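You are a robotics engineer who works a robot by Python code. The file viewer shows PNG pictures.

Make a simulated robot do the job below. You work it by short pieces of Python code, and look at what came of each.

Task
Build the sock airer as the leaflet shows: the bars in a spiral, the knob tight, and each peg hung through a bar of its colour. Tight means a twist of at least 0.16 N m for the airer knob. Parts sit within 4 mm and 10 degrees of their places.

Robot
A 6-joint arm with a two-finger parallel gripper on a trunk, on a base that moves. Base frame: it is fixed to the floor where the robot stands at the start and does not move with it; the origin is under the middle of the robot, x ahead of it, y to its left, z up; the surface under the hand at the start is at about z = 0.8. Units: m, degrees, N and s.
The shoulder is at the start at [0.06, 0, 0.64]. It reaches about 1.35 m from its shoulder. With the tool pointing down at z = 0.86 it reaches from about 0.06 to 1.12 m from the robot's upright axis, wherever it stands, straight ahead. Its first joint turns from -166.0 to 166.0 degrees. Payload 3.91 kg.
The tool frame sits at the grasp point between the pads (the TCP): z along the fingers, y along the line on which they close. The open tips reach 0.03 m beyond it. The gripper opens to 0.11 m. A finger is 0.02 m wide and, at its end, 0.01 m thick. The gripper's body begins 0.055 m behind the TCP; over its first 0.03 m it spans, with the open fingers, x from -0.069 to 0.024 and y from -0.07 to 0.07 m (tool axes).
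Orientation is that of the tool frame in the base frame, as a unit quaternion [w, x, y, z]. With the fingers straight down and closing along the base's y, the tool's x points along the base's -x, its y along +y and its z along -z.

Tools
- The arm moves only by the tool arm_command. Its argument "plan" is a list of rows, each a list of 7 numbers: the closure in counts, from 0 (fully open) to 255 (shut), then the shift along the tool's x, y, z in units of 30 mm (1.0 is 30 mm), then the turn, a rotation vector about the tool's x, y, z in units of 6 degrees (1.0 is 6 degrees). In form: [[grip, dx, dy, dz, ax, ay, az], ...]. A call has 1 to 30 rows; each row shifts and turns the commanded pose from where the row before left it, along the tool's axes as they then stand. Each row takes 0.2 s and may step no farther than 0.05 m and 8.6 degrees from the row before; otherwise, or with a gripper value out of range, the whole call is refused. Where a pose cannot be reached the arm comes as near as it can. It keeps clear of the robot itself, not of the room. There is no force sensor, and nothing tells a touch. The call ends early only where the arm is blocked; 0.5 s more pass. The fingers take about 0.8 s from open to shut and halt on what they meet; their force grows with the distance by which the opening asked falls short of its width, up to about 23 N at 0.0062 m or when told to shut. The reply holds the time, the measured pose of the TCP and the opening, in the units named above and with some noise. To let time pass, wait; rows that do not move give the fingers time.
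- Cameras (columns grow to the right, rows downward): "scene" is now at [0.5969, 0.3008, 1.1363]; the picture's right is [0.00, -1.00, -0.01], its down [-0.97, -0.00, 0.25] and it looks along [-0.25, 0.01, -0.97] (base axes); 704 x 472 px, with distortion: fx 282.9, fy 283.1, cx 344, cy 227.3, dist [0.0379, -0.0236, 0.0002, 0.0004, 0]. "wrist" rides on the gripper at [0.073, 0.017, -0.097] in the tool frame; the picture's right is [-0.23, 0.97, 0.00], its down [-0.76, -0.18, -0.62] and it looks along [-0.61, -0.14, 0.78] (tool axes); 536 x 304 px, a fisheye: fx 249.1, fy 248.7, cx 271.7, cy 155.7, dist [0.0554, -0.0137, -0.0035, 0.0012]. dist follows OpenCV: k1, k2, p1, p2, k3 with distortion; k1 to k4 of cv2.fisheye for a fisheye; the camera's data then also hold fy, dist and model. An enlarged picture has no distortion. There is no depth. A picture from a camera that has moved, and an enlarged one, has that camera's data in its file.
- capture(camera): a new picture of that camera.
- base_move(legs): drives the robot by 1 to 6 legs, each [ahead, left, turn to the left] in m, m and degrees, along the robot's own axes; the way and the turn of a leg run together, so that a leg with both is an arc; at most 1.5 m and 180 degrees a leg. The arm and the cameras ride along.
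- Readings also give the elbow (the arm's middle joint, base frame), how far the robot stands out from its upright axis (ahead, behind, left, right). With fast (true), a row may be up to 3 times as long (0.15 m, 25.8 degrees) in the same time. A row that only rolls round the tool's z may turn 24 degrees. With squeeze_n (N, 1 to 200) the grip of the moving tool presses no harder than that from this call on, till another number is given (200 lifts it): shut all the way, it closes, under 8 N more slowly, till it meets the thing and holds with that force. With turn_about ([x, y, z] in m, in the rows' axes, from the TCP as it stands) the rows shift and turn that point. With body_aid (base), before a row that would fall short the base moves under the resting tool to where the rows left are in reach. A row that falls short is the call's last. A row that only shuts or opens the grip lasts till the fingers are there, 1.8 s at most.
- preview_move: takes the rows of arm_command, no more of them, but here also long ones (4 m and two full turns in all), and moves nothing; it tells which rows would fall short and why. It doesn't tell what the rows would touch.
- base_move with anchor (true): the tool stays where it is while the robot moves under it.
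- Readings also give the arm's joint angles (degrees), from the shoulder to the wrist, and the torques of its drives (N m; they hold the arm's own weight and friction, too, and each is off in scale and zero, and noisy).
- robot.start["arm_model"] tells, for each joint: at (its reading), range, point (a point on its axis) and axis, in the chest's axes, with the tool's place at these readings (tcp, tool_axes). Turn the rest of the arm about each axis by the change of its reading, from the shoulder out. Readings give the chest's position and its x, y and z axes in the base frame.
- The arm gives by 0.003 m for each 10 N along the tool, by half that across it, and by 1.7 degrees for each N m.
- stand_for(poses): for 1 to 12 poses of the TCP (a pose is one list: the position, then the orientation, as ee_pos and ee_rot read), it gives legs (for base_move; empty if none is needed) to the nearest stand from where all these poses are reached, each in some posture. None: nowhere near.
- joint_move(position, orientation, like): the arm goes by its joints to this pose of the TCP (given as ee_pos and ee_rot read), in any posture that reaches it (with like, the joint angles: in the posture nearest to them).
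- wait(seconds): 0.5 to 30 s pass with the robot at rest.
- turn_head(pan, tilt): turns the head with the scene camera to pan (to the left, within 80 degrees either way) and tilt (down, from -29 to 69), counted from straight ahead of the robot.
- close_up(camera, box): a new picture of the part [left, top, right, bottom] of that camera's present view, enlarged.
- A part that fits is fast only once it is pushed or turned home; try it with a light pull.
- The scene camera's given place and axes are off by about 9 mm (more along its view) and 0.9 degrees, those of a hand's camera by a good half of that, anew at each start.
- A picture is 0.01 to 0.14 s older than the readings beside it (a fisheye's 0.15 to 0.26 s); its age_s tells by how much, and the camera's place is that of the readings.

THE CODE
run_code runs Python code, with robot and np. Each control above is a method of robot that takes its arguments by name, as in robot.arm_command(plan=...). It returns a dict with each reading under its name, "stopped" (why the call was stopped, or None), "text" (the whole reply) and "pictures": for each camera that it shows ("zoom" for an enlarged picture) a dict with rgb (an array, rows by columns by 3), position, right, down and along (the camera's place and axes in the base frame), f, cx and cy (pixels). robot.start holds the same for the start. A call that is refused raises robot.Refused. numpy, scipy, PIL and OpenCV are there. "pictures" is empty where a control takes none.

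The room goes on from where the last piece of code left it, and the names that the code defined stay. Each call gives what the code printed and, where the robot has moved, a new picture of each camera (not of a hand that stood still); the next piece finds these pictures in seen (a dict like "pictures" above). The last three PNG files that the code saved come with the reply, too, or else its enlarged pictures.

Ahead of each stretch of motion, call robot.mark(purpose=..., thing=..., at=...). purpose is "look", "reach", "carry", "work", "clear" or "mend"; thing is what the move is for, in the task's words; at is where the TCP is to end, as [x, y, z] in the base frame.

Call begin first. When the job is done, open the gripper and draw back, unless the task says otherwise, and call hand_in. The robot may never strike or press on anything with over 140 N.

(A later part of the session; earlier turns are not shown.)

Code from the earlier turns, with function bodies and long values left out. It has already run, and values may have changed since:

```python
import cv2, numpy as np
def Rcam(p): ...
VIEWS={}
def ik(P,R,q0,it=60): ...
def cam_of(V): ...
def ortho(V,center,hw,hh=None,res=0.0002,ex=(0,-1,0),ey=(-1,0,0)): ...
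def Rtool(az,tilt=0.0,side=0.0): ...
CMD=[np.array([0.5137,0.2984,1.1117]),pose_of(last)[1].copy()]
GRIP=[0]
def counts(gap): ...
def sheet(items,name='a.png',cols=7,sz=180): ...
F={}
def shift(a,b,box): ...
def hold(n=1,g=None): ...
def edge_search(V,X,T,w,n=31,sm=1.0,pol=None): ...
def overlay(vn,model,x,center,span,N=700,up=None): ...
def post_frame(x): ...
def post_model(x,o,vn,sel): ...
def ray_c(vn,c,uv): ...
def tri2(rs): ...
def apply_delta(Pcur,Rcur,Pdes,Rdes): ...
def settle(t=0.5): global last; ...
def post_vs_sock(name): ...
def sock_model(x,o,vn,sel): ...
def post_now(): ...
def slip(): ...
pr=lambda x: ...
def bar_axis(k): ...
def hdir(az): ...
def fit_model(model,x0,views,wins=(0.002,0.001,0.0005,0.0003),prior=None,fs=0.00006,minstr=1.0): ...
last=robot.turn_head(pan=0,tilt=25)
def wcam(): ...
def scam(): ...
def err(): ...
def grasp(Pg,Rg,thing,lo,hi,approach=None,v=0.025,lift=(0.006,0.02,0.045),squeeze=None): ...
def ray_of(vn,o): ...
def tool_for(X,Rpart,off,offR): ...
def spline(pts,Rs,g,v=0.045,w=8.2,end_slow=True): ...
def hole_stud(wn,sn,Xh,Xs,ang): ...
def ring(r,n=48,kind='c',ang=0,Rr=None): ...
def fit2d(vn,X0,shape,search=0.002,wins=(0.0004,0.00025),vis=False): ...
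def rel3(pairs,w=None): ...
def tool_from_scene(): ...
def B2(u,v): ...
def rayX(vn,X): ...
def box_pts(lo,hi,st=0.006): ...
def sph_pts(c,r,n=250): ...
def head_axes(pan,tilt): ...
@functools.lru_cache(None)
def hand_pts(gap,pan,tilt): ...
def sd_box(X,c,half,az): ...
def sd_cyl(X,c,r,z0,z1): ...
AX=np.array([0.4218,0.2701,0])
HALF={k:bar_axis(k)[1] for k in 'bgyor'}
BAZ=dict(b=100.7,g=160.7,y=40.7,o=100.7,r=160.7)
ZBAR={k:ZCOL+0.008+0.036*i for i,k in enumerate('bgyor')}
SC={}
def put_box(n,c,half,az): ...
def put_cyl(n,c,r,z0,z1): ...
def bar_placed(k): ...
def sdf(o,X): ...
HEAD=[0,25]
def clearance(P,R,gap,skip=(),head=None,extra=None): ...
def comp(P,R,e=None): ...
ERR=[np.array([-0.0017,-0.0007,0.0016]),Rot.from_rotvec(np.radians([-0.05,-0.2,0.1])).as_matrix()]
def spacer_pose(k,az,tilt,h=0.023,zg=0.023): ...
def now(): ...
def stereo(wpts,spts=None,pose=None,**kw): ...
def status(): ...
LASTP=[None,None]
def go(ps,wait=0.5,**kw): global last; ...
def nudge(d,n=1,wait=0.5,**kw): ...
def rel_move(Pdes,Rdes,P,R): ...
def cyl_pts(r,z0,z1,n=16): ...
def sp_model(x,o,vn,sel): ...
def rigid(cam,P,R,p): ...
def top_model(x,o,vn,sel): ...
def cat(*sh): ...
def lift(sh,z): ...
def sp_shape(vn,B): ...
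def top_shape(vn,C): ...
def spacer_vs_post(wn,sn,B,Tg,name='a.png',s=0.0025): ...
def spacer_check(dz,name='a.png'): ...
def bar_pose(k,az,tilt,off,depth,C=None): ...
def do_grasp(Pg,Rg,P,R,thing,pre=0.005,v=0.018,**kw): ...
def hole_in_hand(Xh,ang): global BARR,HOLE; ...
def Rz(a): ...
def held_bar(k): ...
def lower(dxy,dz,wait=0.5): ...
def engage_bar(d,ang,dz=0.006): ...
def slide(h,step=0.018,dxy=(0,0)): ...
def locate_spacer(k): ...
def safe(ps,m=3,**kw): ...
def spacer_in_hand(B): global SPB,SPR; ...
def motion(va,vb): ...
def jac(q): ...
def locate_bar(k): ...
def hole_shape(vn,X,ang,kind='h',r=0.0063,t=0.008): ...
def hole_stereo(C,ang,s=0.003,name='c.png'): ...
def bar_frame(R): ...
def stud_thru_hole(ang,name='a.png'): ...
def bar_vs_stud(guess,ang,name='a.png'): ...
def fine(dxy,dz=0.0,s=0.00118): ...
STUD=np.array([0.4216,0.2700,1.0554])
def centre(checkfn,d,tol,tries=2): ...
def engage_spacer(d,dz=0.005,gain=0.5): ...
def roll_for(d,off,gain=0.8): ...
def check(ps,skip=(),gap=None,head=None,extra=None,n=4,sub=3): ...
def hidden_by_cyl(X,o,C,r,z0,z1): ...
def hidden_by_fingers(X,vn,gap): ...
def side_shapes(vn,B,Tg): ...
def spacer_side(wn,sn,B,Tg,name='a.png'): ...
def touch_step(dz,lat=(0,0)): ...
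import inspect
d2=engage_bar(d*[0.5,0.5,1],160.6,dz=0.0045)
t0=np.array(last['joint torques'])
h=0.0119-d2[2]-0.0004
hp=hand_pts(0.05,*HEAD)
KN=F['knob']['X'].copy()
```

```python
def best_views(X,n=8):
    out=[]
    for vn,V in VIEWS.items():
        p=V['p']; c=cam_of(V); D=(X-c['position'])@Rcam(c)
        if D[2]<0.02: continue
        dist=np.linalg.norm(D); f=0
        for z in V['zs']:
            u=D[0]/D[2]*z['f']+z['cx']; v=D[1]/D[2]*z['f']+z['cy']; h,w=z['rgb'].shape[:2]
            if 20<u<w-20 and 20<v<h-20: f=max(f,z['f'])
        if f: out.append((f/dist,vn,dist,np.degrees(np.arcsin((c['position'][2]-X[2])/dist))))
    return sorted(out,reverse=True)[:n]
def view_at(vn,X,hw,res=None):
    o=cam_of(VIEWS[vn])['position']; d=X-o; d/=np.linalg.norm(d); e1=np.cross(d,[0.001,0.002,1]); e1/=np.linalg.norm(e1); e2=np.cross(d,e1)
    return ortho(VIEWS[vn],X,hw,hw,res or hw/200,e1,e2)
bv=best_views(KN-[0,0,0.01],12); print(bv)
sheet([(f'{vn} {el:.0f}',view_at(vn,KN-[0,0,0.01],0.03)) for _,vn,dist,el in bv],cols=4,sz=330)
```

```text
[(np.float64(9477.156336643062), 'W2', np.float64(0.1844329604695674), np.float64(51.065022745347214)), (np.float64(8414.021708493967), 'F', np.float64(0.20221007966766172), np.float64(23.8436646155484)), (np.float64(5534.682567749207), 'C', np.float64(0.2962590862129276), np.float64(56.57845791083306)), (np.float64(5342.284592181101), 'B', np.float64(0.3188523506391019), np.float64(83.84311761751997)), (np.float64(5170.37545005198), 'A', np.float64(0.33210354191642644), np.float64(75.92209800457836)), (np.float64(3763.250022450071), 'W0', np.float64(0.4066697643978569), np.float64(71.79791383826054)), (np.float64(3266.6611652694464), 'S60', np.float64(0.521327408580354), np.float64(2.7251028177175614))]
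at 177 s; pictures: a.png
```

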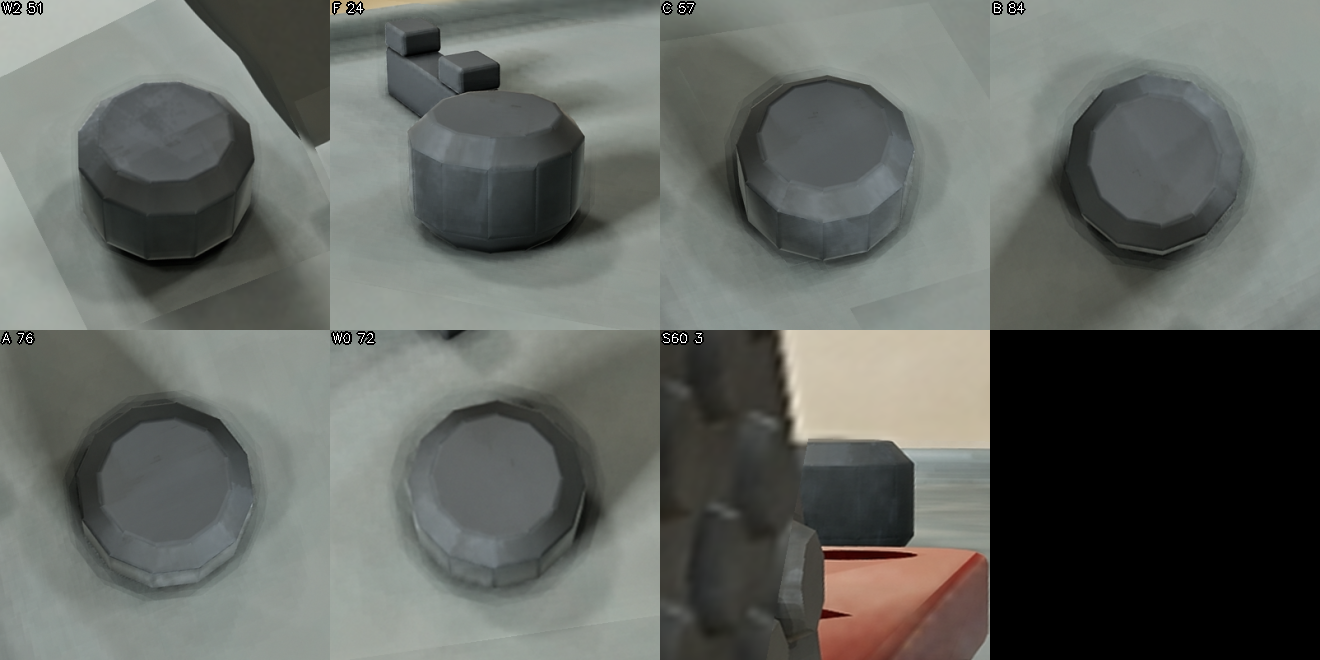

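```python
def gon(r,ang,z,n=12,m=5,keep=None):
    """edge points of an n-gon with apothem r, flat normal at azimuth ang"""
    X=[];T=[];K=[]
    for k in range(n):
        a=np.radians(ang+k*360/n); nn=np.array([np.cos(a),np.sin(a),0]); t=np.array([-nn[1],nn[0],0])
        for s in np.linspace(-0.75,0.75,m): X.append(nn*r+t*s*r*np.tan(np.pi/n)+[0,0,z]); T.append(t); K.append(k)
    return np.array(X),np.array(T),np.array(K)
def knob_shape(X,o,ang,r=0.0155,rt=0.0112,c=0.004,h=0.0185,low=True):
    """outline of the knob (origin at the top face's centre) as seen from o"""
    a=np.radians(ang+np.arange(12)*30); Nf=np.c_[np.cos(a),np.sin(a),0*a]; v=o-X
    vis=Nf@v-r>0.002
    nch=np.c_[Nf[:,:2]*c,np.full(12,r-rt)]; nch/=np.linalg.norm(nch,axis=1,keepdims=True); visch=((v-Nf*rt)*nch).sum(1)>0.002
    A=gon(rt,ang,0); B=gon(r,ang,-c); Cc=gon(r,ang,-h)
    out=[A[:2],(B[0][visch[B[2]]],B[1][visch[B[2]]])]
    if low: out.append((Cc[0][vis[Cc[2]]],Cc[1][vis[Cc[2]]]))
    V=[];T=[]
    for k in range(12):
        if vis[k]!=vis[(k+1)%12]:
            b=a[k]+np.pi/12
            for z in np.linspace(c+0.001,h-0.001,10): V.append([r/np.cos(np.pi/12)*np.cos(b),r/np.cos(np.pi/12)*np.sin(b),-z]); T.append([0,0,1.])
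    if V: out.append((np.array(V),np.array(T)))
    return cat(*out)
from scipy.optimize import minimize
def edge_score(vn,X,sh,s=2.0):
    V=VIEWS[vn]; o=cam_of(V)['position']; d=X-o; dist=np.linalg.norm(d); d/=dist
    return None
it=[]
for r,c,h in [(0.0155,0.004,0.0185)]:
    for vn in ['W2','F','C','B','A']:
        o=cam_of(VIEWS[vn])['position']; f=fit2d(vn,KN,knob_shape(KN,o,112.5,r,0.0112,c,h),search=0.003); it.append((f"{vn} {f['inl']:.2f}",f['vis']))
sheet(it,cols=3,sz=460)
```

```text
at 177 s; pictures: a.png
```

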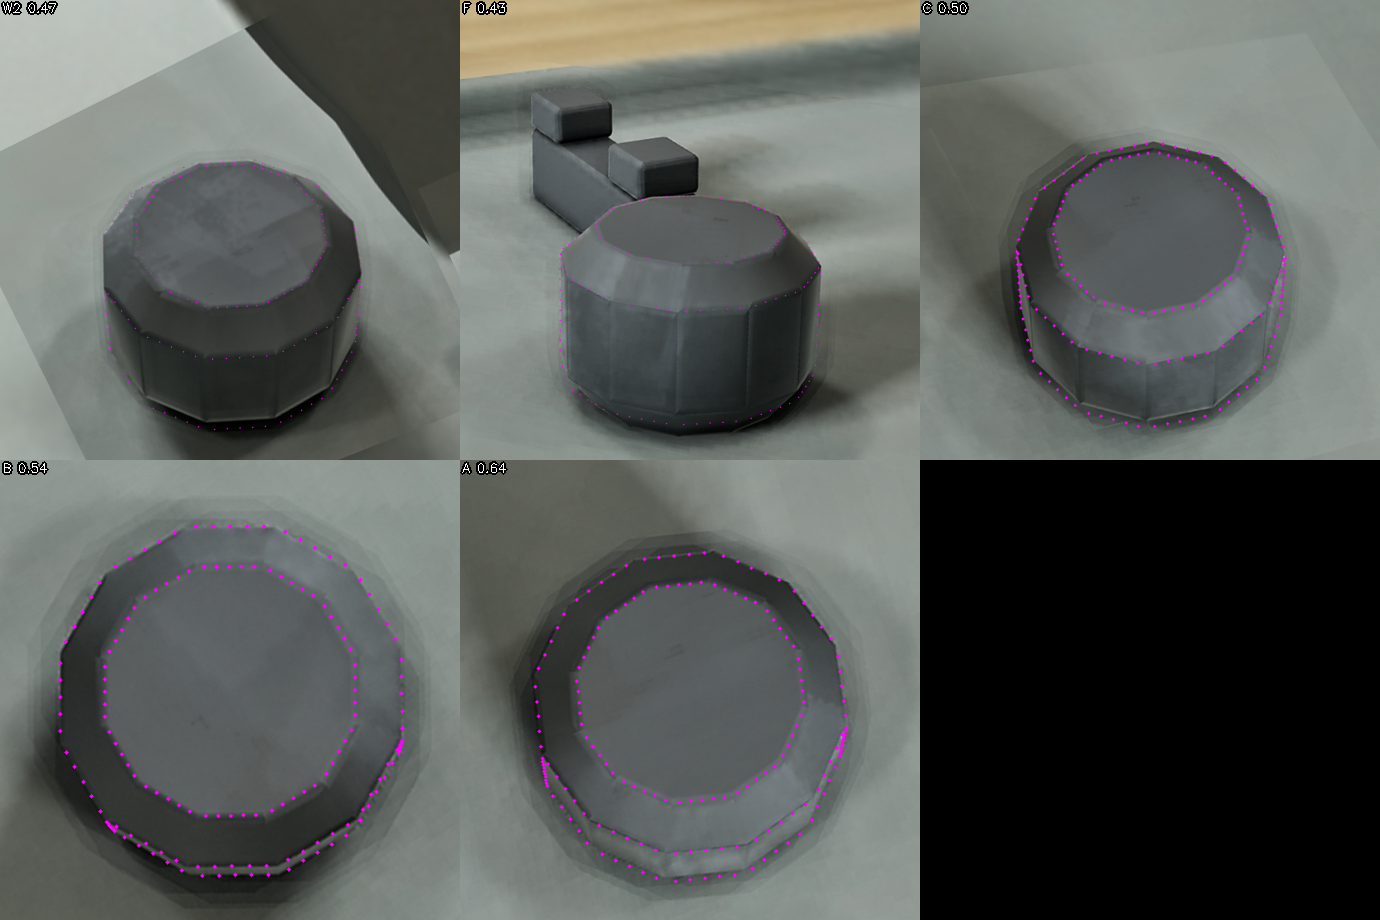

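```python
FLOOR=0.8053
def knob_grasp(az,tilt,tipz=0.0055):
    R=Rtool(az,tilt); 
    # middle of the pad's last 14 mm on the knob's axis, lowest tip corner tipz over the floor
    low=0.03*np.cos(np.radians(tilt))+0.0103*abs(np.sin(np.radians(tilt)))
    z=FLOOR+tipz+low
    s=0.021; P=np.r_[KN[:2]-R[:2,2]*s,z]
    return P,R
q0=np.array(last['joint angles'])
for az in np.arange(-157.5,180,30):
    for tilt in (-30,-20,15,20,25,30):
        P,R=knob_grasp(az,tilt)
        c=clearance(P,R,0.05,skip=('knob',('finger','floor')))
        if c[0][0]>2:
            q=q0.copy(); q[0]=25; q[6]=((180-az-25+180)%360)-180; q[4]=0
            q,e=ik(P,R,q)
            print(az,tilt,c[:3],q.round(0),round(e,4))
print([ (j['range']) for j in robot.start['arm_model']['joints']] if 'joints' in robot.start['arm_model'] else robot.start['arm_model'])
```

```text
-157.5 15 [(9.0, 'wcam', 'barg'), (14.9, 'finger', 'cradle161'), (15.8, 'wcam', 'bary')] [-28.   7.   0. 108.   1.  81.   5.] 0.0
-157.5 20 [(13.9, 'finger', 'cradle161'), (14.8, 'wcam', 'barg'), (21.3, 'wcam', 'bary')] [-28.   8.   0. 106.   2.  85.   5.] 0.0
-157.5 25 [(12.7, 'finger', 'cradle161'), (14.1, 'head', 'rimFar'), (19.7, 'head', 'cradle161')] [-28.  10.   0. 104.   2.  90.   5.] 0.0
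-157.5 30 [(7.0, 'head', 'rimFar'), (11.3, 'finger', 'cradle161'), (16.6, 'head', 'cradle161')] [-27.  12.   0. 103.   2.  95.   4.] 0.0
142.5 25 [(2.7, 'palm', 'barg'), (15.7, 'finger', 'cradle161'), (18.6, 'head', 'rimFar')] [-20.   6.   0. 110.  21.  79.  51.] 0.0
142.5 30 [(6.9, 'palm', 'barg'), (13.1, 'head', 'rimFar'), (14.4, 'finger', 'cradle161')] [-19.   7.   0. 110.  25.  82.  49.] 0.0
172.5 15 [(2.7, 'palm', 'barg'), (3.9, 'wcam', 'bary'), (22.5, 'head', 'cradle161')] [-25.   6.   0. 109.   8.  78.  30.] 0.0
172.5 20 [(12.4, 'palm', 'barg'), (17.4, 'wcam', 'bary'), (18.3, 'head', 'cradle161')] [-24.   7.   0. 108.  10.  82.  29.] 0.0
172.5 25 [(13.6, 'head', 'rimFar'), (14.5, 'head', 'cradle161'), (22.2, 'palm', 'barg')] [-23.   9.   0. 106.  13.  87.  28.] 0.0
172.5 30 [(6.0, 'head', 'rimFar'), (11.2, 'head', 'cradle161'), (17.0, 'head', 'floor')] [-23.  11.   0. 105.  15.  91.  27.] 0.0
{'at': [-33.5, -4.72, 0.0, 90.69, -0.06, 93.95, 33.48], 'range': [[-164.0, 164.0], [-84.0, 118.0], [0.0, 0.0], [2.0, 147.0], [-164.0, 164.0], [-115.0, 115.0], [-172.0, 172.0]], 'point': [[-0.0011, -0.0004, -0.1493], [-0.0015, -0.0006, 0.0007], [-0.0141, -0.0088, 0.1779], [-0.0051, -0.0026, 0.5952], [0.1377, 0.092, 0.6541], [0.4472, 0.2968, 0.6811], [0.4474, 0.2969, 0.6111]], 'axis': [[0.0023, 0.0009, -1.0], [-0.552, 0.8338, -0.0005], [0.0, 0.0, 0.0], [-0.552, 0.8338, -0.0005], [0.8316, 0.5506, 0.0726], [-0.5519, 0.8339, -0.0016], [0.004, 0.0008, -1.0]], 'slides': [False, False, False, False, False, False, False], 'tcp': [0.448, 0.297, 0.4761], 'tool_axes': [[-1.0, -0.0003, -0.004], [-0.0003, 1.0, 0.0008], [0.004, 0.0008, -1.0]]}
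at 177 s; pictures: none, as the robot has not moved
```

```python
KSH=dict(r=0.0155,rt=0.0112,c=0.004,h=0.0172)
Pg,Rg=knob_grasp(-157.5,15,tipz=0.0045); print(Pg)
print(clearance(Pg,Rg,0.05,skip=('knob',))[:5])
Ppre=Pg-Rg[:,2]*0.042
print(clearance(Ppre,Rg,0.05)[:5])
g=counts(0.05); P0,R0=CMD[0].copy(),CMD[1].copy()
Pc,Rc_=comp(Ppre,Rg)
pts=[P0,P0+[-0.002,0.001,0.03],[0.44,0.29,1.125],[0.58,0.30,1.11],[0.635,0.30,1.01],Pc+[0.018,0.008,0.05],Pc]
Rs=[R0,R0,Rtool(-55,12),Rtool(-115,10),Rtool(-150,14),Rc_,Rc_]
ps=spline(pts,Rs,g,w=8.4)
ok=safe(ps,m=-9,gap=0.05,n=7)
print(len(ps))
```

```text
[0.5702 0.2745 0.8414]
[(4.5, 'finger', 'floor'), (8.0, 'wcam', 'barg'), (14.7, 'finger', 'cradle161'), (15.7, 'wcam', 'bary'), (16.9, 'palm', 'barg')]
[(19.9, 'wcam', 'barr'), (23.3, 'finger', 'cradle161'), (26.1, 'finger', 'knob'), (29.7, 'wcam', 'bary'), (30.9, 'palm', 'bary')]
  clearance [(('finger', 'barr'), (12.4, 0)), (('wcam', 'barr'), (18.0, 19)), (('finger', 'cradle161'), (23.4, 19)), (('finger', 'knob'), (26.0, 19)), (('finger', 'sp4'), (26.5, 0)), (('wcam', 'bary'), (29.6, 19)), (('finger', 'post'), (29.9, 0))]
  rows 20 q min [ -49.  -17.    0.   81.  -14.   85. -109.] max [-28.  10.   0. 104.   1. 103.   5.]
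20
at 177 s; pictures: scene, wrist
```

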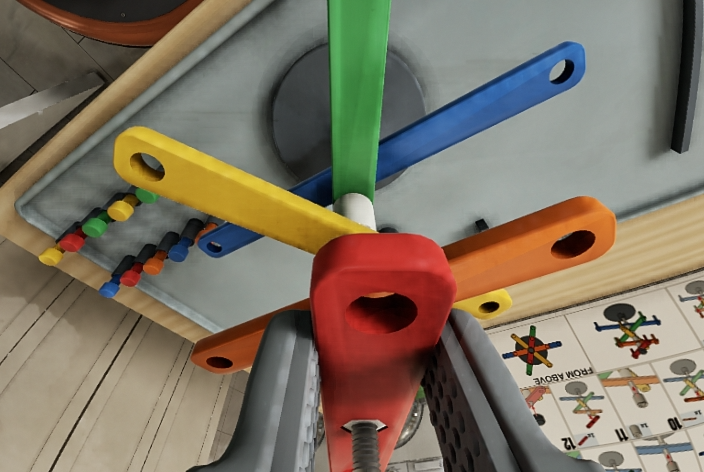

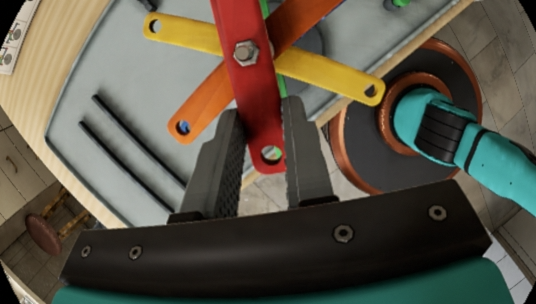

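```python
for tilt in (13,15,17):
    out=[]
    for az in range(20,-320,-30):
        R=Rtool(az,tilt); P=np.r_[AX[:2]-R[:2,2]*0.021,1.0554+0.036]
        q=np.array(last['joint angles']); q[6]=((180-az+37+180)%360)-180 if az<0 else -163
        q,e=ik(P,R,q); out.append((az,round(q[5]),round(q[6])))
    print(tilt,out)
robot.mark(purpose='clear', thing='red bar', at=(P0+ERR[0]+[0,0,0.03]).tolist())
go(hold(1,g),wait=0)
robot.mark(purpose='reach', thing='knob', at=Pg.tolist())
go(ps)
wn,sn,P,R=stereo([KN,KN-[0,0,0.015]])
it=[];fs=[]
for vn in (wn,sn):
    o=cam_of(VIEWS[vn])['position']; f=fit2d(vn,KN,knob_shape(KN,o,112.5,**KSH),search=0.004); it.append((f"{vn} {f['inl']:.2f}",f['vis'])); fs.append(f)
sheet(it,sz=600); K1=tri2([(f['o'],f['d']) for f in fs]); print(K1,[np.linalg.norm(np.cross(K1-f['o'],f['d']))*1000 for f in fs])
```

```text
13 [(20, 81, -161), (-10, 84, -128), (-40, 90, -97), (-70, 96, -68), (-100, 101, -40), (-130, 104, -12), (-160, 104, 16), (-190, 101, 43), (-220, 96, 71), (-250, 90, 101), (-280, 84, 132), (-310, 80, 165)]
15 [(20, 79, -160), (-10, 83, -127), (-40, 90, -96), (-70, 97, -67), (-100, 103, -40), (-130, 106, -12), (-160, 105, 15), (-190, 102, 43), (-220, 96, 71), (-250, 89, 100), (-280, 83, 131), (-310, 78, 165)]
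17 [(20, 77, -160), (-10, 82, -126), (-40, 90, -95), (-70, 98, -67), (-100, 104, -39), (-130, 107, -12), (-160, 107, 15), (-190, 103, 43), (-220, 97, 70), (-250, 89, 99), (-280, 81, 130), (-310, 76, 164)]
t 177.9 tcp [0.38   0.2851 1.067 ] err mm [-1.83 -1.32  3.22] rot [-0.07 -0.25  0.29] gap 0.0503 q [-48.6, -18.3, 0.0, 108.2, -14.3, 84.5, -111.4] tau [1.08, -9.71, 0.5, -17.52, -0.23, -0.5, -0.08]
t 183.1 tcp [0.5805 0.2792 0.8822] err mm [-1.77 -0.55  3.14] rot [ 0.03 -0.38  0.15] gap 0.0503 q [-27.8, 6.1, 0.0, 103.7, 1.2, 84.7, 5.2] tau [0.98, -33.94, 0.35, -17.22, -0.02, -0.08, -0.1]
[0.5652 0.2725 0.8277] [np.float64(0.5367573298453431), np.float64(0.5367573298452811)]
at 183 s; pictures: scene, wrist, a.png
```

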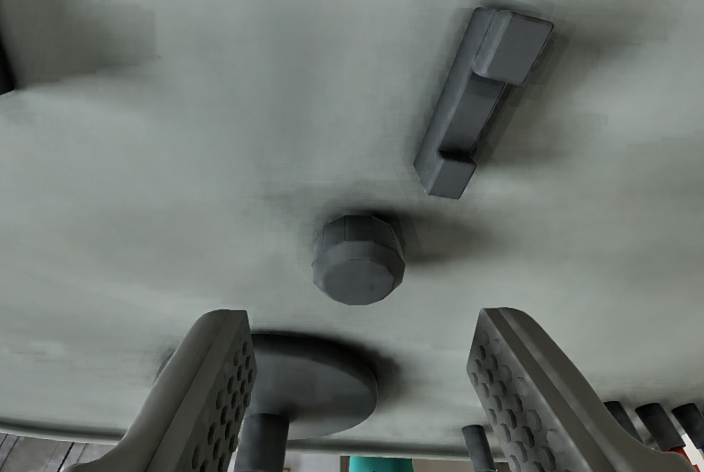

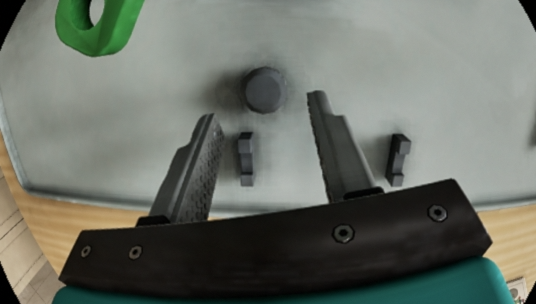

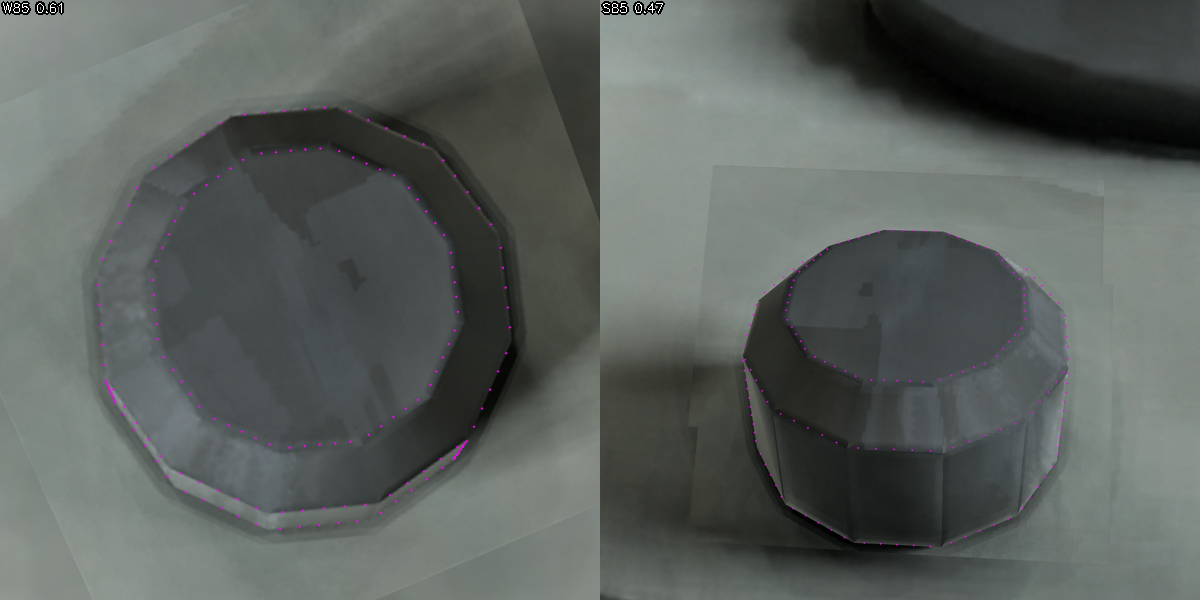

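```python
KN=K1.copy()
Pg,Rg=knob_grasp(-157.5,18,tipz=0.004); print(Pg,clearance(Pg,Rg,0.05,skip=('knob',))[:4])
Pc,Rc_=rel_move(Pg,Rg,P,R)
ps=spline([CMD[0],Pc-Rg[:,2]*0.018,Pc-Rg[:,2]*0.005],[CMD[1],Rc_,Rc_],GRIP[0],v=0.02,end_slow=False)+[(Pc,Rc_,GRIP[0])]*2
if safe(ps,m=3,gap=0.05):
    robot.mark(purpose='reach', thing='knob', at=Pg.tolist())
    go(ps+[(Pc,Rc_,255)],wait=0.5)
    print('off aim',((LASTP[0]-Pg)*1000).round(2))
    wn,sn,P,R=stereo([KN,KN-[0,0,0.015]],[KN,KN-[0,0,0.015],KN+[0.012,0.005,-0.004],KN+[0.012,0.005,-0.018]])
    sheet([(vn,view_at(vn,KN-[0,0,0.008],0.03)) for vn in (wn,sn)],sz=600)
```

```text
[0.5712 0.275  0.841 ] [(4.0, 'finger', 'floor'), (11.0, 'wcam', 'barg'), (14.0, 'finger', 'cradle161'), (18.6, 'wcam', 'bary')]
  clearance [(('finger', 'floor'), (3.8, 2)), (('finger', 'knob'), (7.3, 1)), (('wcam', 'barg'), (11.2, 2)), (('finger', 'cradle161'), (14.3, 1))]
  rows 4 q min [-28.   8.   0. 105.   2.  83.   5.] max [-28.   8.   0. 107.   2.  85.   5.]
t 185.2 tcp [0.5707 0.2759 0.8404] err mm [-2.27  0.35  2.57] rot [-0.11 -0.24  0.14] gap 0.0302 q [-27.8, 7.5, 0.0, 106.8, 1.6, 83.5, 5.0] tau [1.35, -35.54, 0.54, -15.99, 0.07, -0.05, -0.1]
off aim [-0.5   0.9  -0.58]
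at 185 s; pictures: scene, wrist, a.png
```

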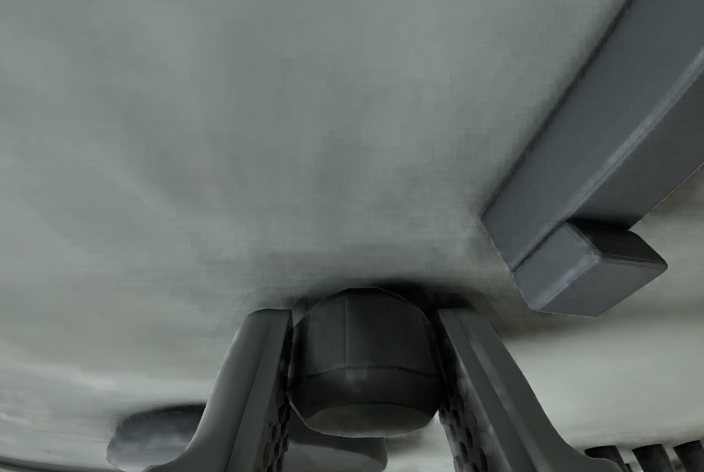

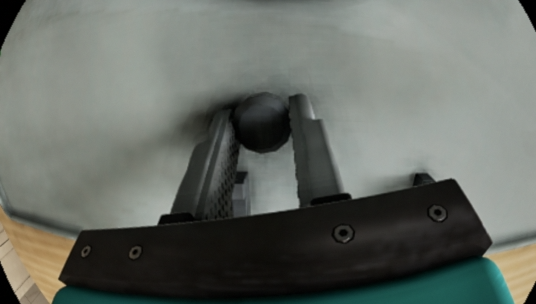

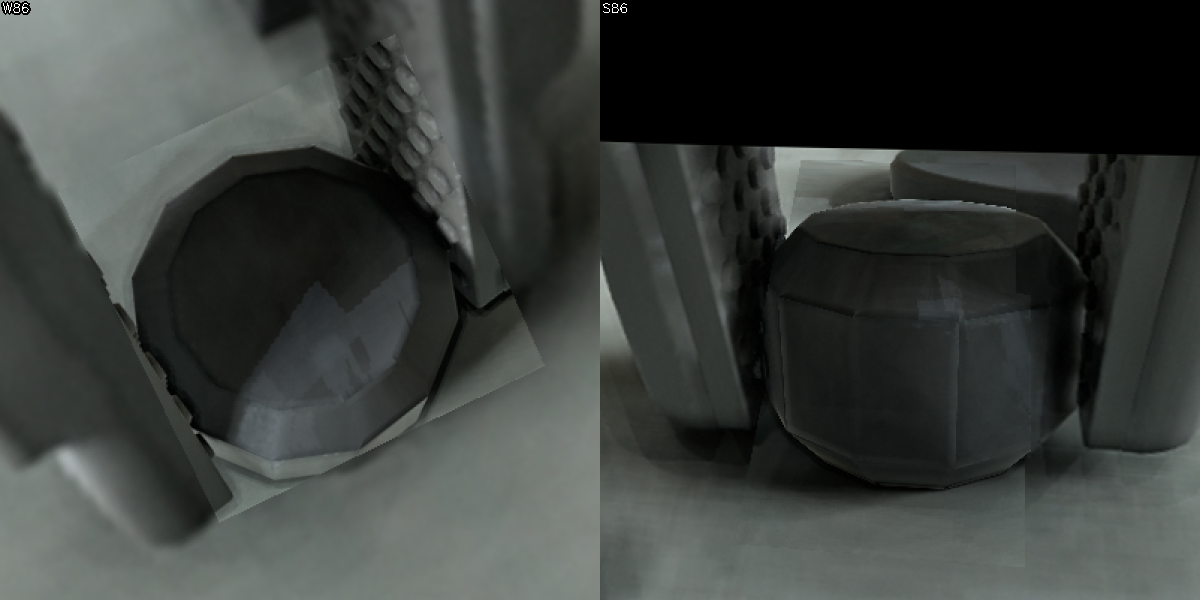

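```python
def knob_fit(vn,X,ang,search=0.002,gap=0.031,sh=KSH,**kw):
    o=cam_of(VIEWS[vn])['position']; S,T=knob_shape(X,o,ang,**sh,**kw); k=~hidden_by_fingers(X+S,vn,gap-0.002)
    return fit2d(vn,X,(S[k],T[k]),search=search)
best=[]
for h in (0.0168,0.0172,0.0176,0.018):
  for c in (0.0036,0.004,0.0044):
    sh=dict(r=0.01545,rt=0.0113,c=c,h=h)
    fs=[knob_fit(vn,KN,112.5,sh=sh) for vn in (wn,sn)]; best.append((fs[1]['inl']+fs[0]['inl'],h,c))
print(sorted(best)[::-1][:5]); _,h,c=max(best); KSH=dict(r=0.01545,rt=0.0113,c=c,h=h)
fs=[knob_fit(vn,KN,112.5,sh=KSH) for vn in (wn,sn)]
K2=tri2([(f['o'],f['d']) for f in fs]); print(K2,[np.linalg.norm(np.cross(K2-f['o'],f['d']))*1000 for f in fs])
sheet([(f"{f['inl']:.2f}",f['vis']) for f in fs],sz=600)
KTOP=R.T@(K2-P); KROT=R.T.copy(); print('knob top in tool',KTOP*1000, 'axis',KROT[:,2])
```

```text
[(1.1116027851890413, 0.0168, 0.0036), (1.063187349515195, 0.0172, 0.0036), (1.0557037808290493, 0.0176, 0.0036), (1.024988611960695, 0.0168, 0.004), (0.9848376390967657, 0.0172, 0.004)]
[0.5641 0.2738 0.8277] [np.float64(0.5687563265661042), np.float64(0.5687563265660623)]
knob top in tool [ 2.5691  0.6019 14.2768] axis [ 0.3119 -0.0014 -0.9501]
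at 185 s; pictures: a.png
```

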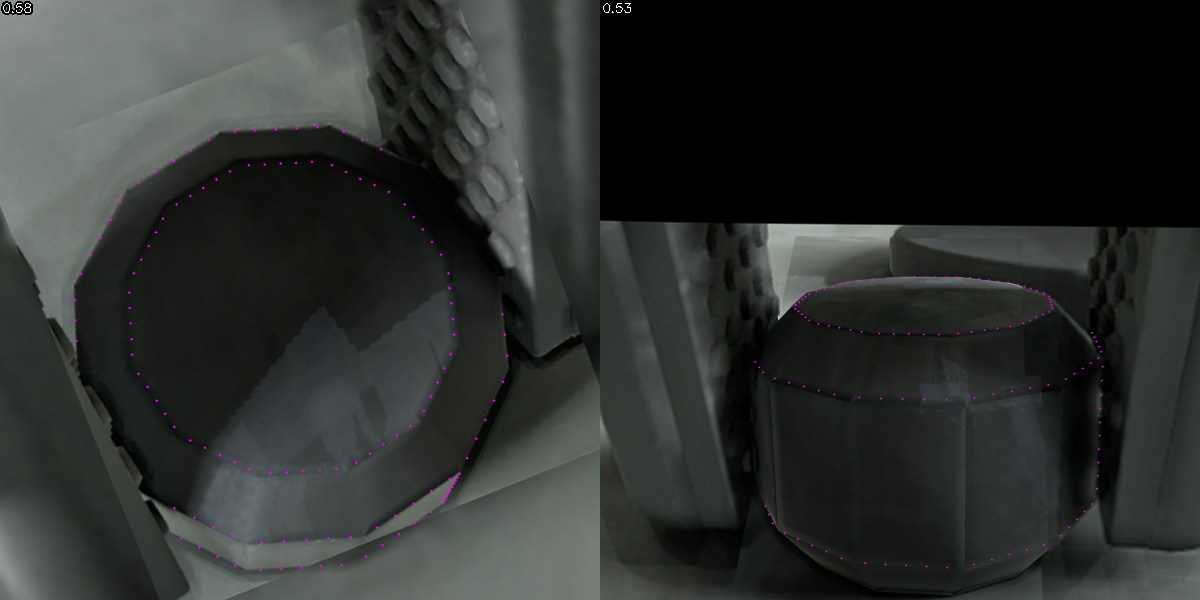

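```python
KH=0.022
held_knob=lambda: KTOP+(cyl_pts(0.016,-KH,0)@KROT.T)
Rgr=R.copy(); AZ0=-157.5
def knob_tool(Xtop,az):
    Rr=Rz(az-AZ0)@Rgr; return np.asarray(Xtop)-Rr@KTOP,Rr
print(Rz(90).round(2))
SC.pop('knob',None)
Ph,Rh=knob_tool(STUD+[0,0,0.010+KH],-70); Pc,Rc_=comp(Ph,Rh)
P0,R0=CMD[0].copy(),CMD[1].copy()
pts=[P0,P0+[0.008,0.003,0.03],[0.607,0.288,0.97],[0.585,0.285,1.085],[0.50,0.278,1.122],Pc+[0.012,0,0.012],Pc]
Rs=[R0,R0,Rz(12)@R0,Rz(36)@R0,Rz(62)@R0,Rz(-5)@Rc_,Rc_]
ps=spline(pts,Rs,255,w=8.4)
if safe(ps,m=-1,gap=0.031,extra=held_knob(),n=7,skip=(('held','floor'),)):
    print('ok',len(ps))
```

```text
[[ 0. -1.  0.]
 [ 1.  0.  0.]
 [ 0.  0.  1.]]
  clearance [(('finger', 'floor'), (9.1, 0)), (('held', 'stud'), (9.7, 12)), (('held', 'cradle161'), (13.8, 0)), (('finger', 'cradle161'), (14.5, 0)), (('wcam', 'barg'), (16.5, 0)), (('finger', 'stud'), (18.1, 12)), (('wcam', 'bary'), (21.1, 0))]
  rows 13 q min [-45. -11.   0.  83. -17.  88. -66.] max [-28.   9.   0. 102.   1. 107.   4.]
ok 13
at 185 s; pictures: scene, wrist
```

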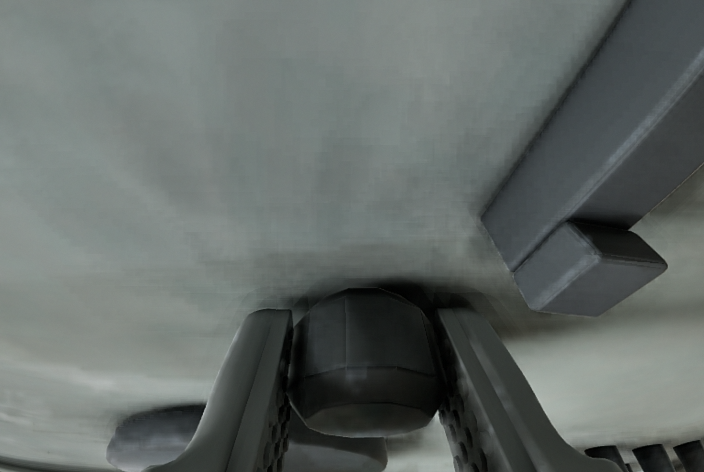

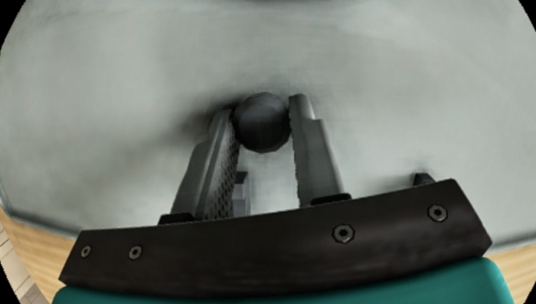

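```python
Ph,Rh=knob_tool(STUD+[0,0,0.013+KH],-70); Pc,Rc_=comp(Ph,Rh)
pts=[P0,P0+[0.008,0.003,0.03],[0.607,0.288,0.97],[0.585,0.285,1.085],[0.50,0.278,1.122],Pc+[0.012,0,0.010],Pc]
ps=spline(pts,Rs,255,w=8.4)
if safe(ps,m=5,gap=0.031,extra=held_knob(),skip=(('held','floor'),)):
    robot.mark(purpose='carry', thing='knob', at=knob_tool(STUD+[0,0,KH-0.002],-70)[0].tolist())
    go(ps)
    P,R=now(); Kt=P+R@KTOP
    RH=[np.r_[AX[:2]+s*HALF['r']*hdir(BAZ['r'])[:2],ZBAR['r']] for s in (1,-1)]
    wn,sn,P,R=stereo([Kt]+RH,[Kt,Kt-[0,0,0.012],Kt-[0,0,0.02]+hdir(110)*0.013,STUD,STUD-[0,0,0.012]]+RH,pose=(P,R))
    sheet([(wn,view_at(wn,Kt,0.06)),(sn,view_at(sn,Kt-[0,0,0.025],0.035))],sz=650)
```

```text
clearance [(('finger', 'floor'), (9.1, 0)), (('held', 'stud'), (12.7, 12)), (('held', 'cradle161'), (13.8, 0)), (('finger', 'cradle161'), (14.5, 0))]
  rows 13 q min [-45. -11.   0.  83. -17.  88. -67.] max [-28.   9.   0. 102.   1. 107.   4.]
t 188.7 tcp [0.4199 0.2765 1.1033] err mm [-1.88 -1.15  3.16] rot [-0.23 -0.24  0.13] gap 0.0302 q [-45.2, -11.2, 0.0, 98.9, -17.0, 99.7, -66.5] tau [1.34, -16.02, 0.42, -17.91, -0.28, -0.21, -0.05]
at 189 s; pictures: scene, wrist, a.png
```

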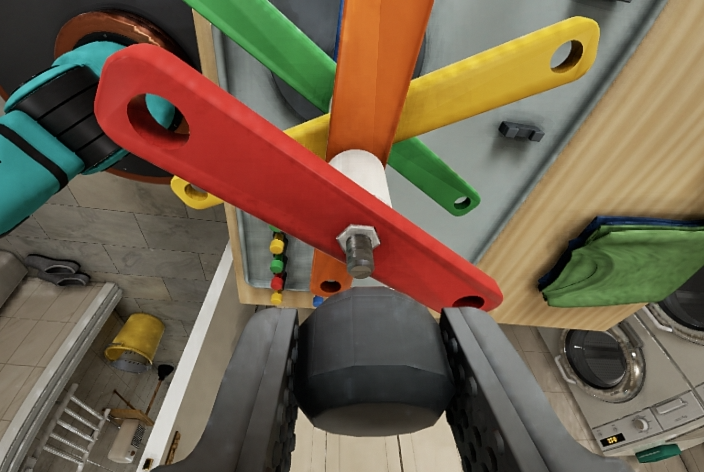

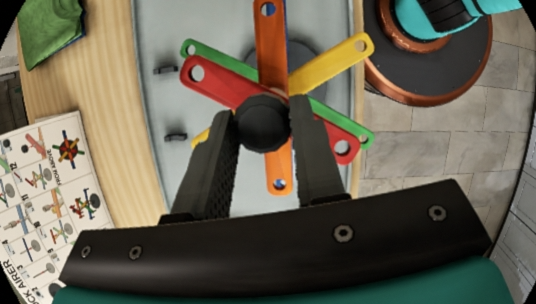

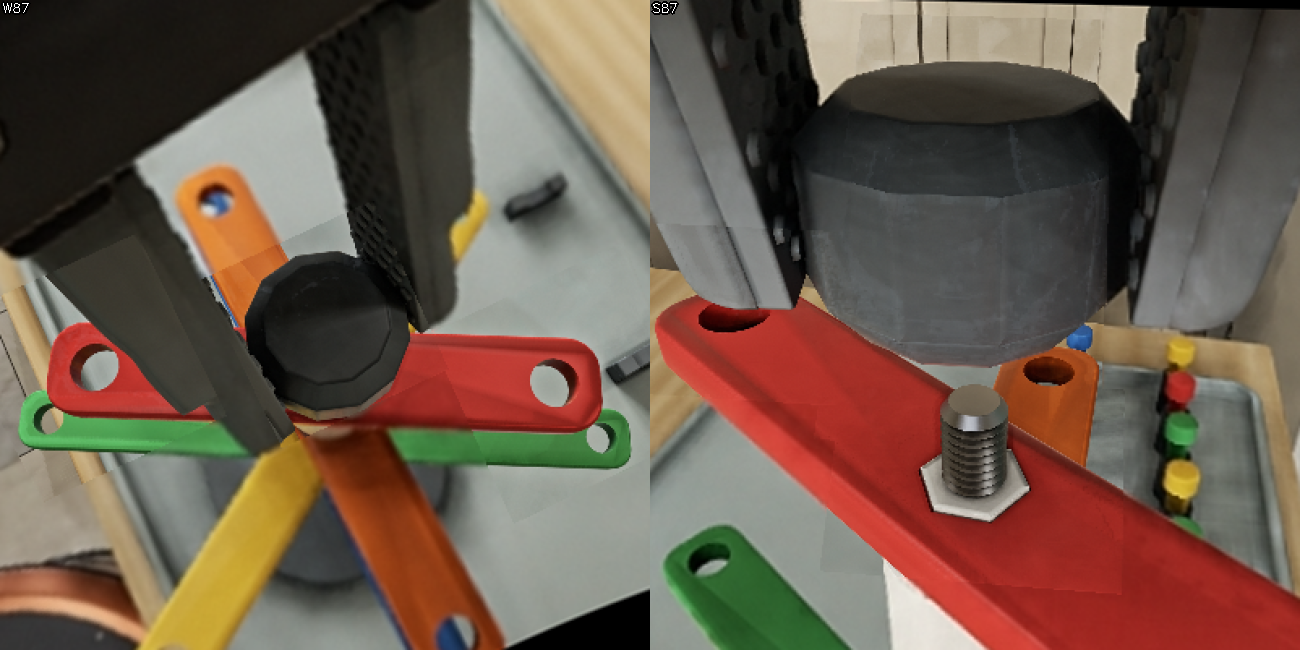

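```python
def onplane(f,z): return f['o']+f['d']*((z-f['o'][2])/f['d'][2])
ka=112.5+87.5
kf=[knob_fit(vn,Kt,ka,sh=KSH) for vn in (wn,sn)]
hw_=[fit2d(wn,X,ring(0.0061,60),search=0.003) for X in RH]
hs_=[fit2d(sn,X,ring(0.0061,60),search=0.003) for X in RH]
st=fit2d(sn,STUD,ring(0.003),search=0.0025)
sheet([(f"{f['inl']:.2f}",f['vis']) for f in kf+hw_+hs_+[st]],cols=4,sz=340)
K3=tri2([(f['o'],f['d']) for f in kf]); print('knob top',K3,'in tool',R.T@(K3-P)*1000)
H3=tri2([(hw_[0]['o'],hw_[0]['d']),(hs_[0]['o'],hs_[0]['d'])]); print('hole0 stereo',H3)
for z in (1.0427,1.0437,1.0447):
    a,b=[onplane(f,z) for f in hw_]; mid=(a+b)/2
    print(z,'spacing',np.linalg.norm(a-b),'W mid',mid,'S stud',onplane(st,z+0.012),'S hole0',onplane(hs_[0],z),'W hole0',a)
print('W knob',onplane(kf[0],K3[2]),'S knob',kf[1]['X'])
# offset: knob -> stud
Wm=np.mean([onplane(f,1.0437) for f in hw_],0)+[0,0,0.012]; dW=Wm-kf[0]['o']
fw=dict(o=kf[0]['o'],d=dW/np.linalg.norm(dW))
kf2=[dict(X=f['o']+f['d']*((K3-f['o'])@f['d'])) for f in kf]
dk=rel3([(kf2[0],fw),(kf2[1],st)]); print('stud top - knob top mm',(dk*1000).round(2))
```

```text
knob top [0.4223 0.2701 1.0905] in tool [ 2.4713 -0.066  14.3909]
hole0 stereo [0.3667 0.2896 1.0429]
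1.0427 spacing 0.11660069944729035 W mid [0.4215 0.2702 1.0427] S stud [0.4222 0.269  1.0547] S hole0 [0.3668 0.2894 1.0427] W hole0 [0.3666 0.2897 1.0427]
1.0437 spacing 0.11590885359263504 W mid [0.4215 0.27   1.0437] S stud [0.4216 0.2701 1.0557] S hole0 [0.3672 0.29   1.0437] W hole0 [0.3669 0.2893 1.0437]
1.0447 spacing 0.11521700773797987 W mid [0.4214 0.2698 1.0447] S stud [0.4211 0.2713 1.0567] S hole0 [0.3677 0.2907 1.0447] W hole0 [0.3671 0.289  1.0447]
W knob [0.4222 0.27   1.0905] S knob [0.4225 0.2701 1.0905]
stud top - knob top mm [ -0.77  -0.04 -34.83]
at 189 s; pictures: a.png
```

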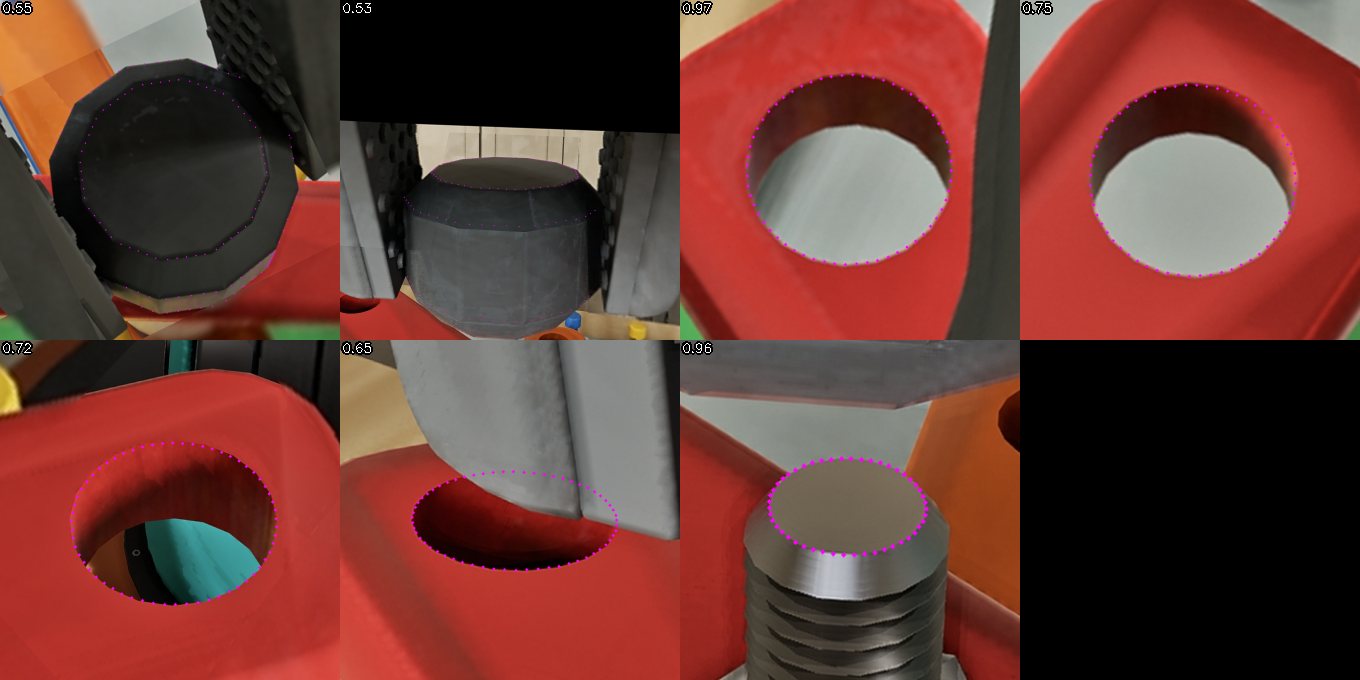

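```python
o=cam_of(VIEWS[sn])['position']; A_=gon(0.0113,ka,0,m=9); a=np.radians(ka+A_[2]*30); k=(np.c_[np.cos(a),np.sin(a)]@((o-K3)[:2]/np.linalg.norm((o-K3)[:2])))>0.6
fb=fit2d(sn,kf2[1]['X']-[0,0,0.0215],(A_[0][k],A_[1][k]),search=0.0015)
# height of that ring if it is on the axis
ax=kf2[1]['X']; t=np.linalg.lstsq(np.c_[fb['d'],[0,0,1.]],ax-fb['o'],rcond=None)[0]; print('knob height',t[1],fb['inl'])
vis0=fb['vis']
def knob_vs_stud(ka,dz_guess,name='a.png',zs=1.0437):
    P,R=now(); Kt=P+R@KTOP
    wn,sn,P,R=stereo([Kt]+RH,[Kt,Kt-[0,0,0.012],STUD-[0,0,0.012]]+RH,pose=(P,R))
    kf=[knob_fit(vn,Kt,ka,sh=KSH) for vn in (wn,sn)]; K3=tri2([(f['o'],f['d']) for f in kf])
    kf2=[dict(X=f['o']+f['d']*((K3-f['o'])@f['d'])) for f in kf]
    hw_=[fit2d(wn,X,ring(0.0061,60),search=0.003) for X in RH]
    Wm=np.mean([onplane(f,zs) for f in hw_],0); dW=Wm-kf[0]['o']; fw=dict(o=kf[0]['o'],d=dW/np.linalg.norm(dW))
    o=cam_of(VIEWS[sn])['position']; H=np.r_[AX[:2],zs]; S,T=ring(0.0061,72,'h',100.6); k=S@(o-H)>-0.0001
    hx=fit2d(sn,H,(S[k],T[k]),search=0.0025)
    sheet([(f"{f['inl']:.2f}",f['vis']) for f in kf+hw_+[hx]]+[('view',view_at(sn,Kt-[0,0,0.022],0.028))],name,cols=3,sz=400)
    d=rel3([(kf2[0],fw),(kf2[1],hx)]); print('  hexagon top - knob top mm',(d*1000).round(2),'knob top',K3,'in tool',(R.T@(K3-P)*1000).round(1))
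    return d
t0=np.array(last['joint torques'])
P0=CMD[0].copy(); l=np.r_[dk[:2]*0.8,0]; h=-dk[2]-0.022-0.001
go([(P0+l+[0,0,-h*f],CMD[1].copy(),255) for f in (0.45,0.85,1)])
print((np.array(last['joint torques'])-t0).round(2))
dk2=knob_vs_stud(ka,0)
```

```text
knob height 0.022506734458160052 0.8888888888888888
t 190.2 tcp [0.4196 0.2769 1.0912] err mm [-1.53 -0.76  2.86] rot [-0.16 -0.25  0.13] gap 0.0302 q [-45.2, -11.4, 0.0, 100.3, -16.9, 98.6, -66.1] tau [0.94, -16.18, 0.54, -17.79, -0.3, -0.17, -0.04]
[-0.4  -0.16  0.12  0.12 -0.02  0.04  0.01]
  hexagon top - knob top mm [ -0.46   0.28 -35.58] knob top [0.4221 0.2705 1.0783] in tool [ 2.5 -0.1 14.4]
at 190 s; pictures: scene, wrist, a.png
```

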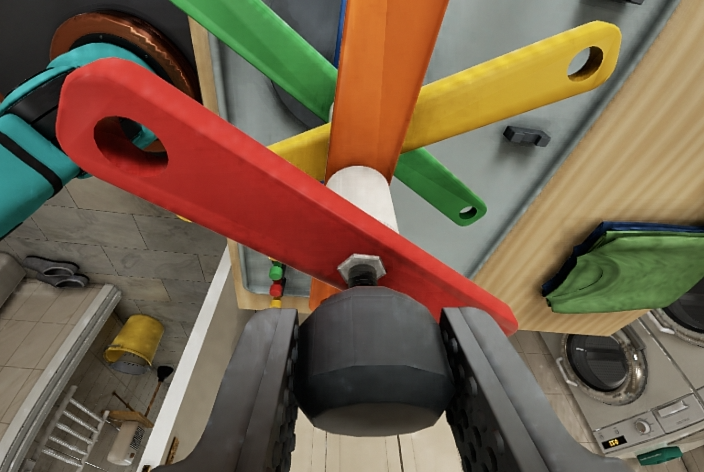

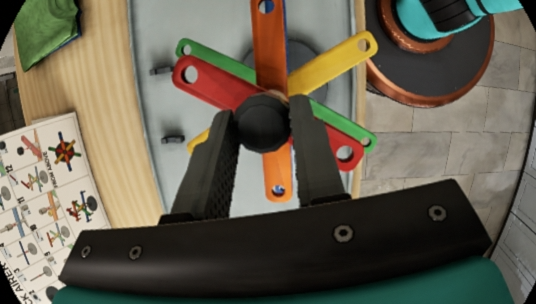

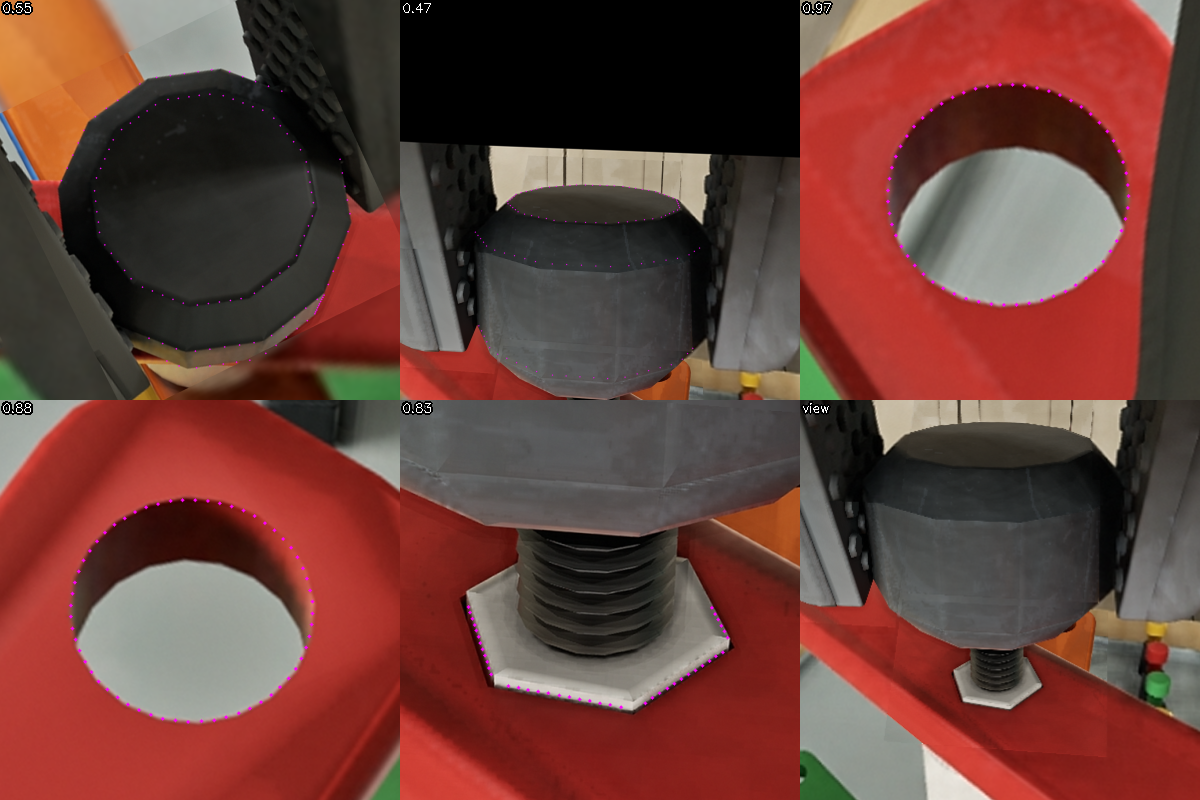

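```python
def tau_avg(n=1):
    return np.array(last['joint torques'])
t0=np.array(last['joint torques'])
P0=CMD[0].copy(); l=np.r_[-0.0004,0,0]; h=0.0035
go([(P0+l+[0,0,-h*f],CMD[1].copy(),255) for f in (0.25,0.65,1)])
print((np.array(last['joint torques'])-t0).round(2))
dk3=knob_vs_stud(ka,0)
```

```text
t 191.8 tcp [0.4189 0.2764 1.0867] err mm [-1.84 -1.29  1.88] rot [-0.23 -0.26  0.1 ] gap 0.0302 q [-45.2, -11.4, 0.0, 100.8, -16.9, 98.1, -65.9] tau [1.18, -16.0, 0.45, -17.45, -0.29, -0.24, -0.08]
[ 0.24  0.18 -0.09  0.34  0.01 -0.07 -0.04]
  hexagon top - knob top mm [ -0.05   0.26 -30.85] knob top [0.4214 0.2699 1.0739] in tool [ 2.5 -0.1 14.4]
at 192 s; pictures: scene, wrist, a.png
```

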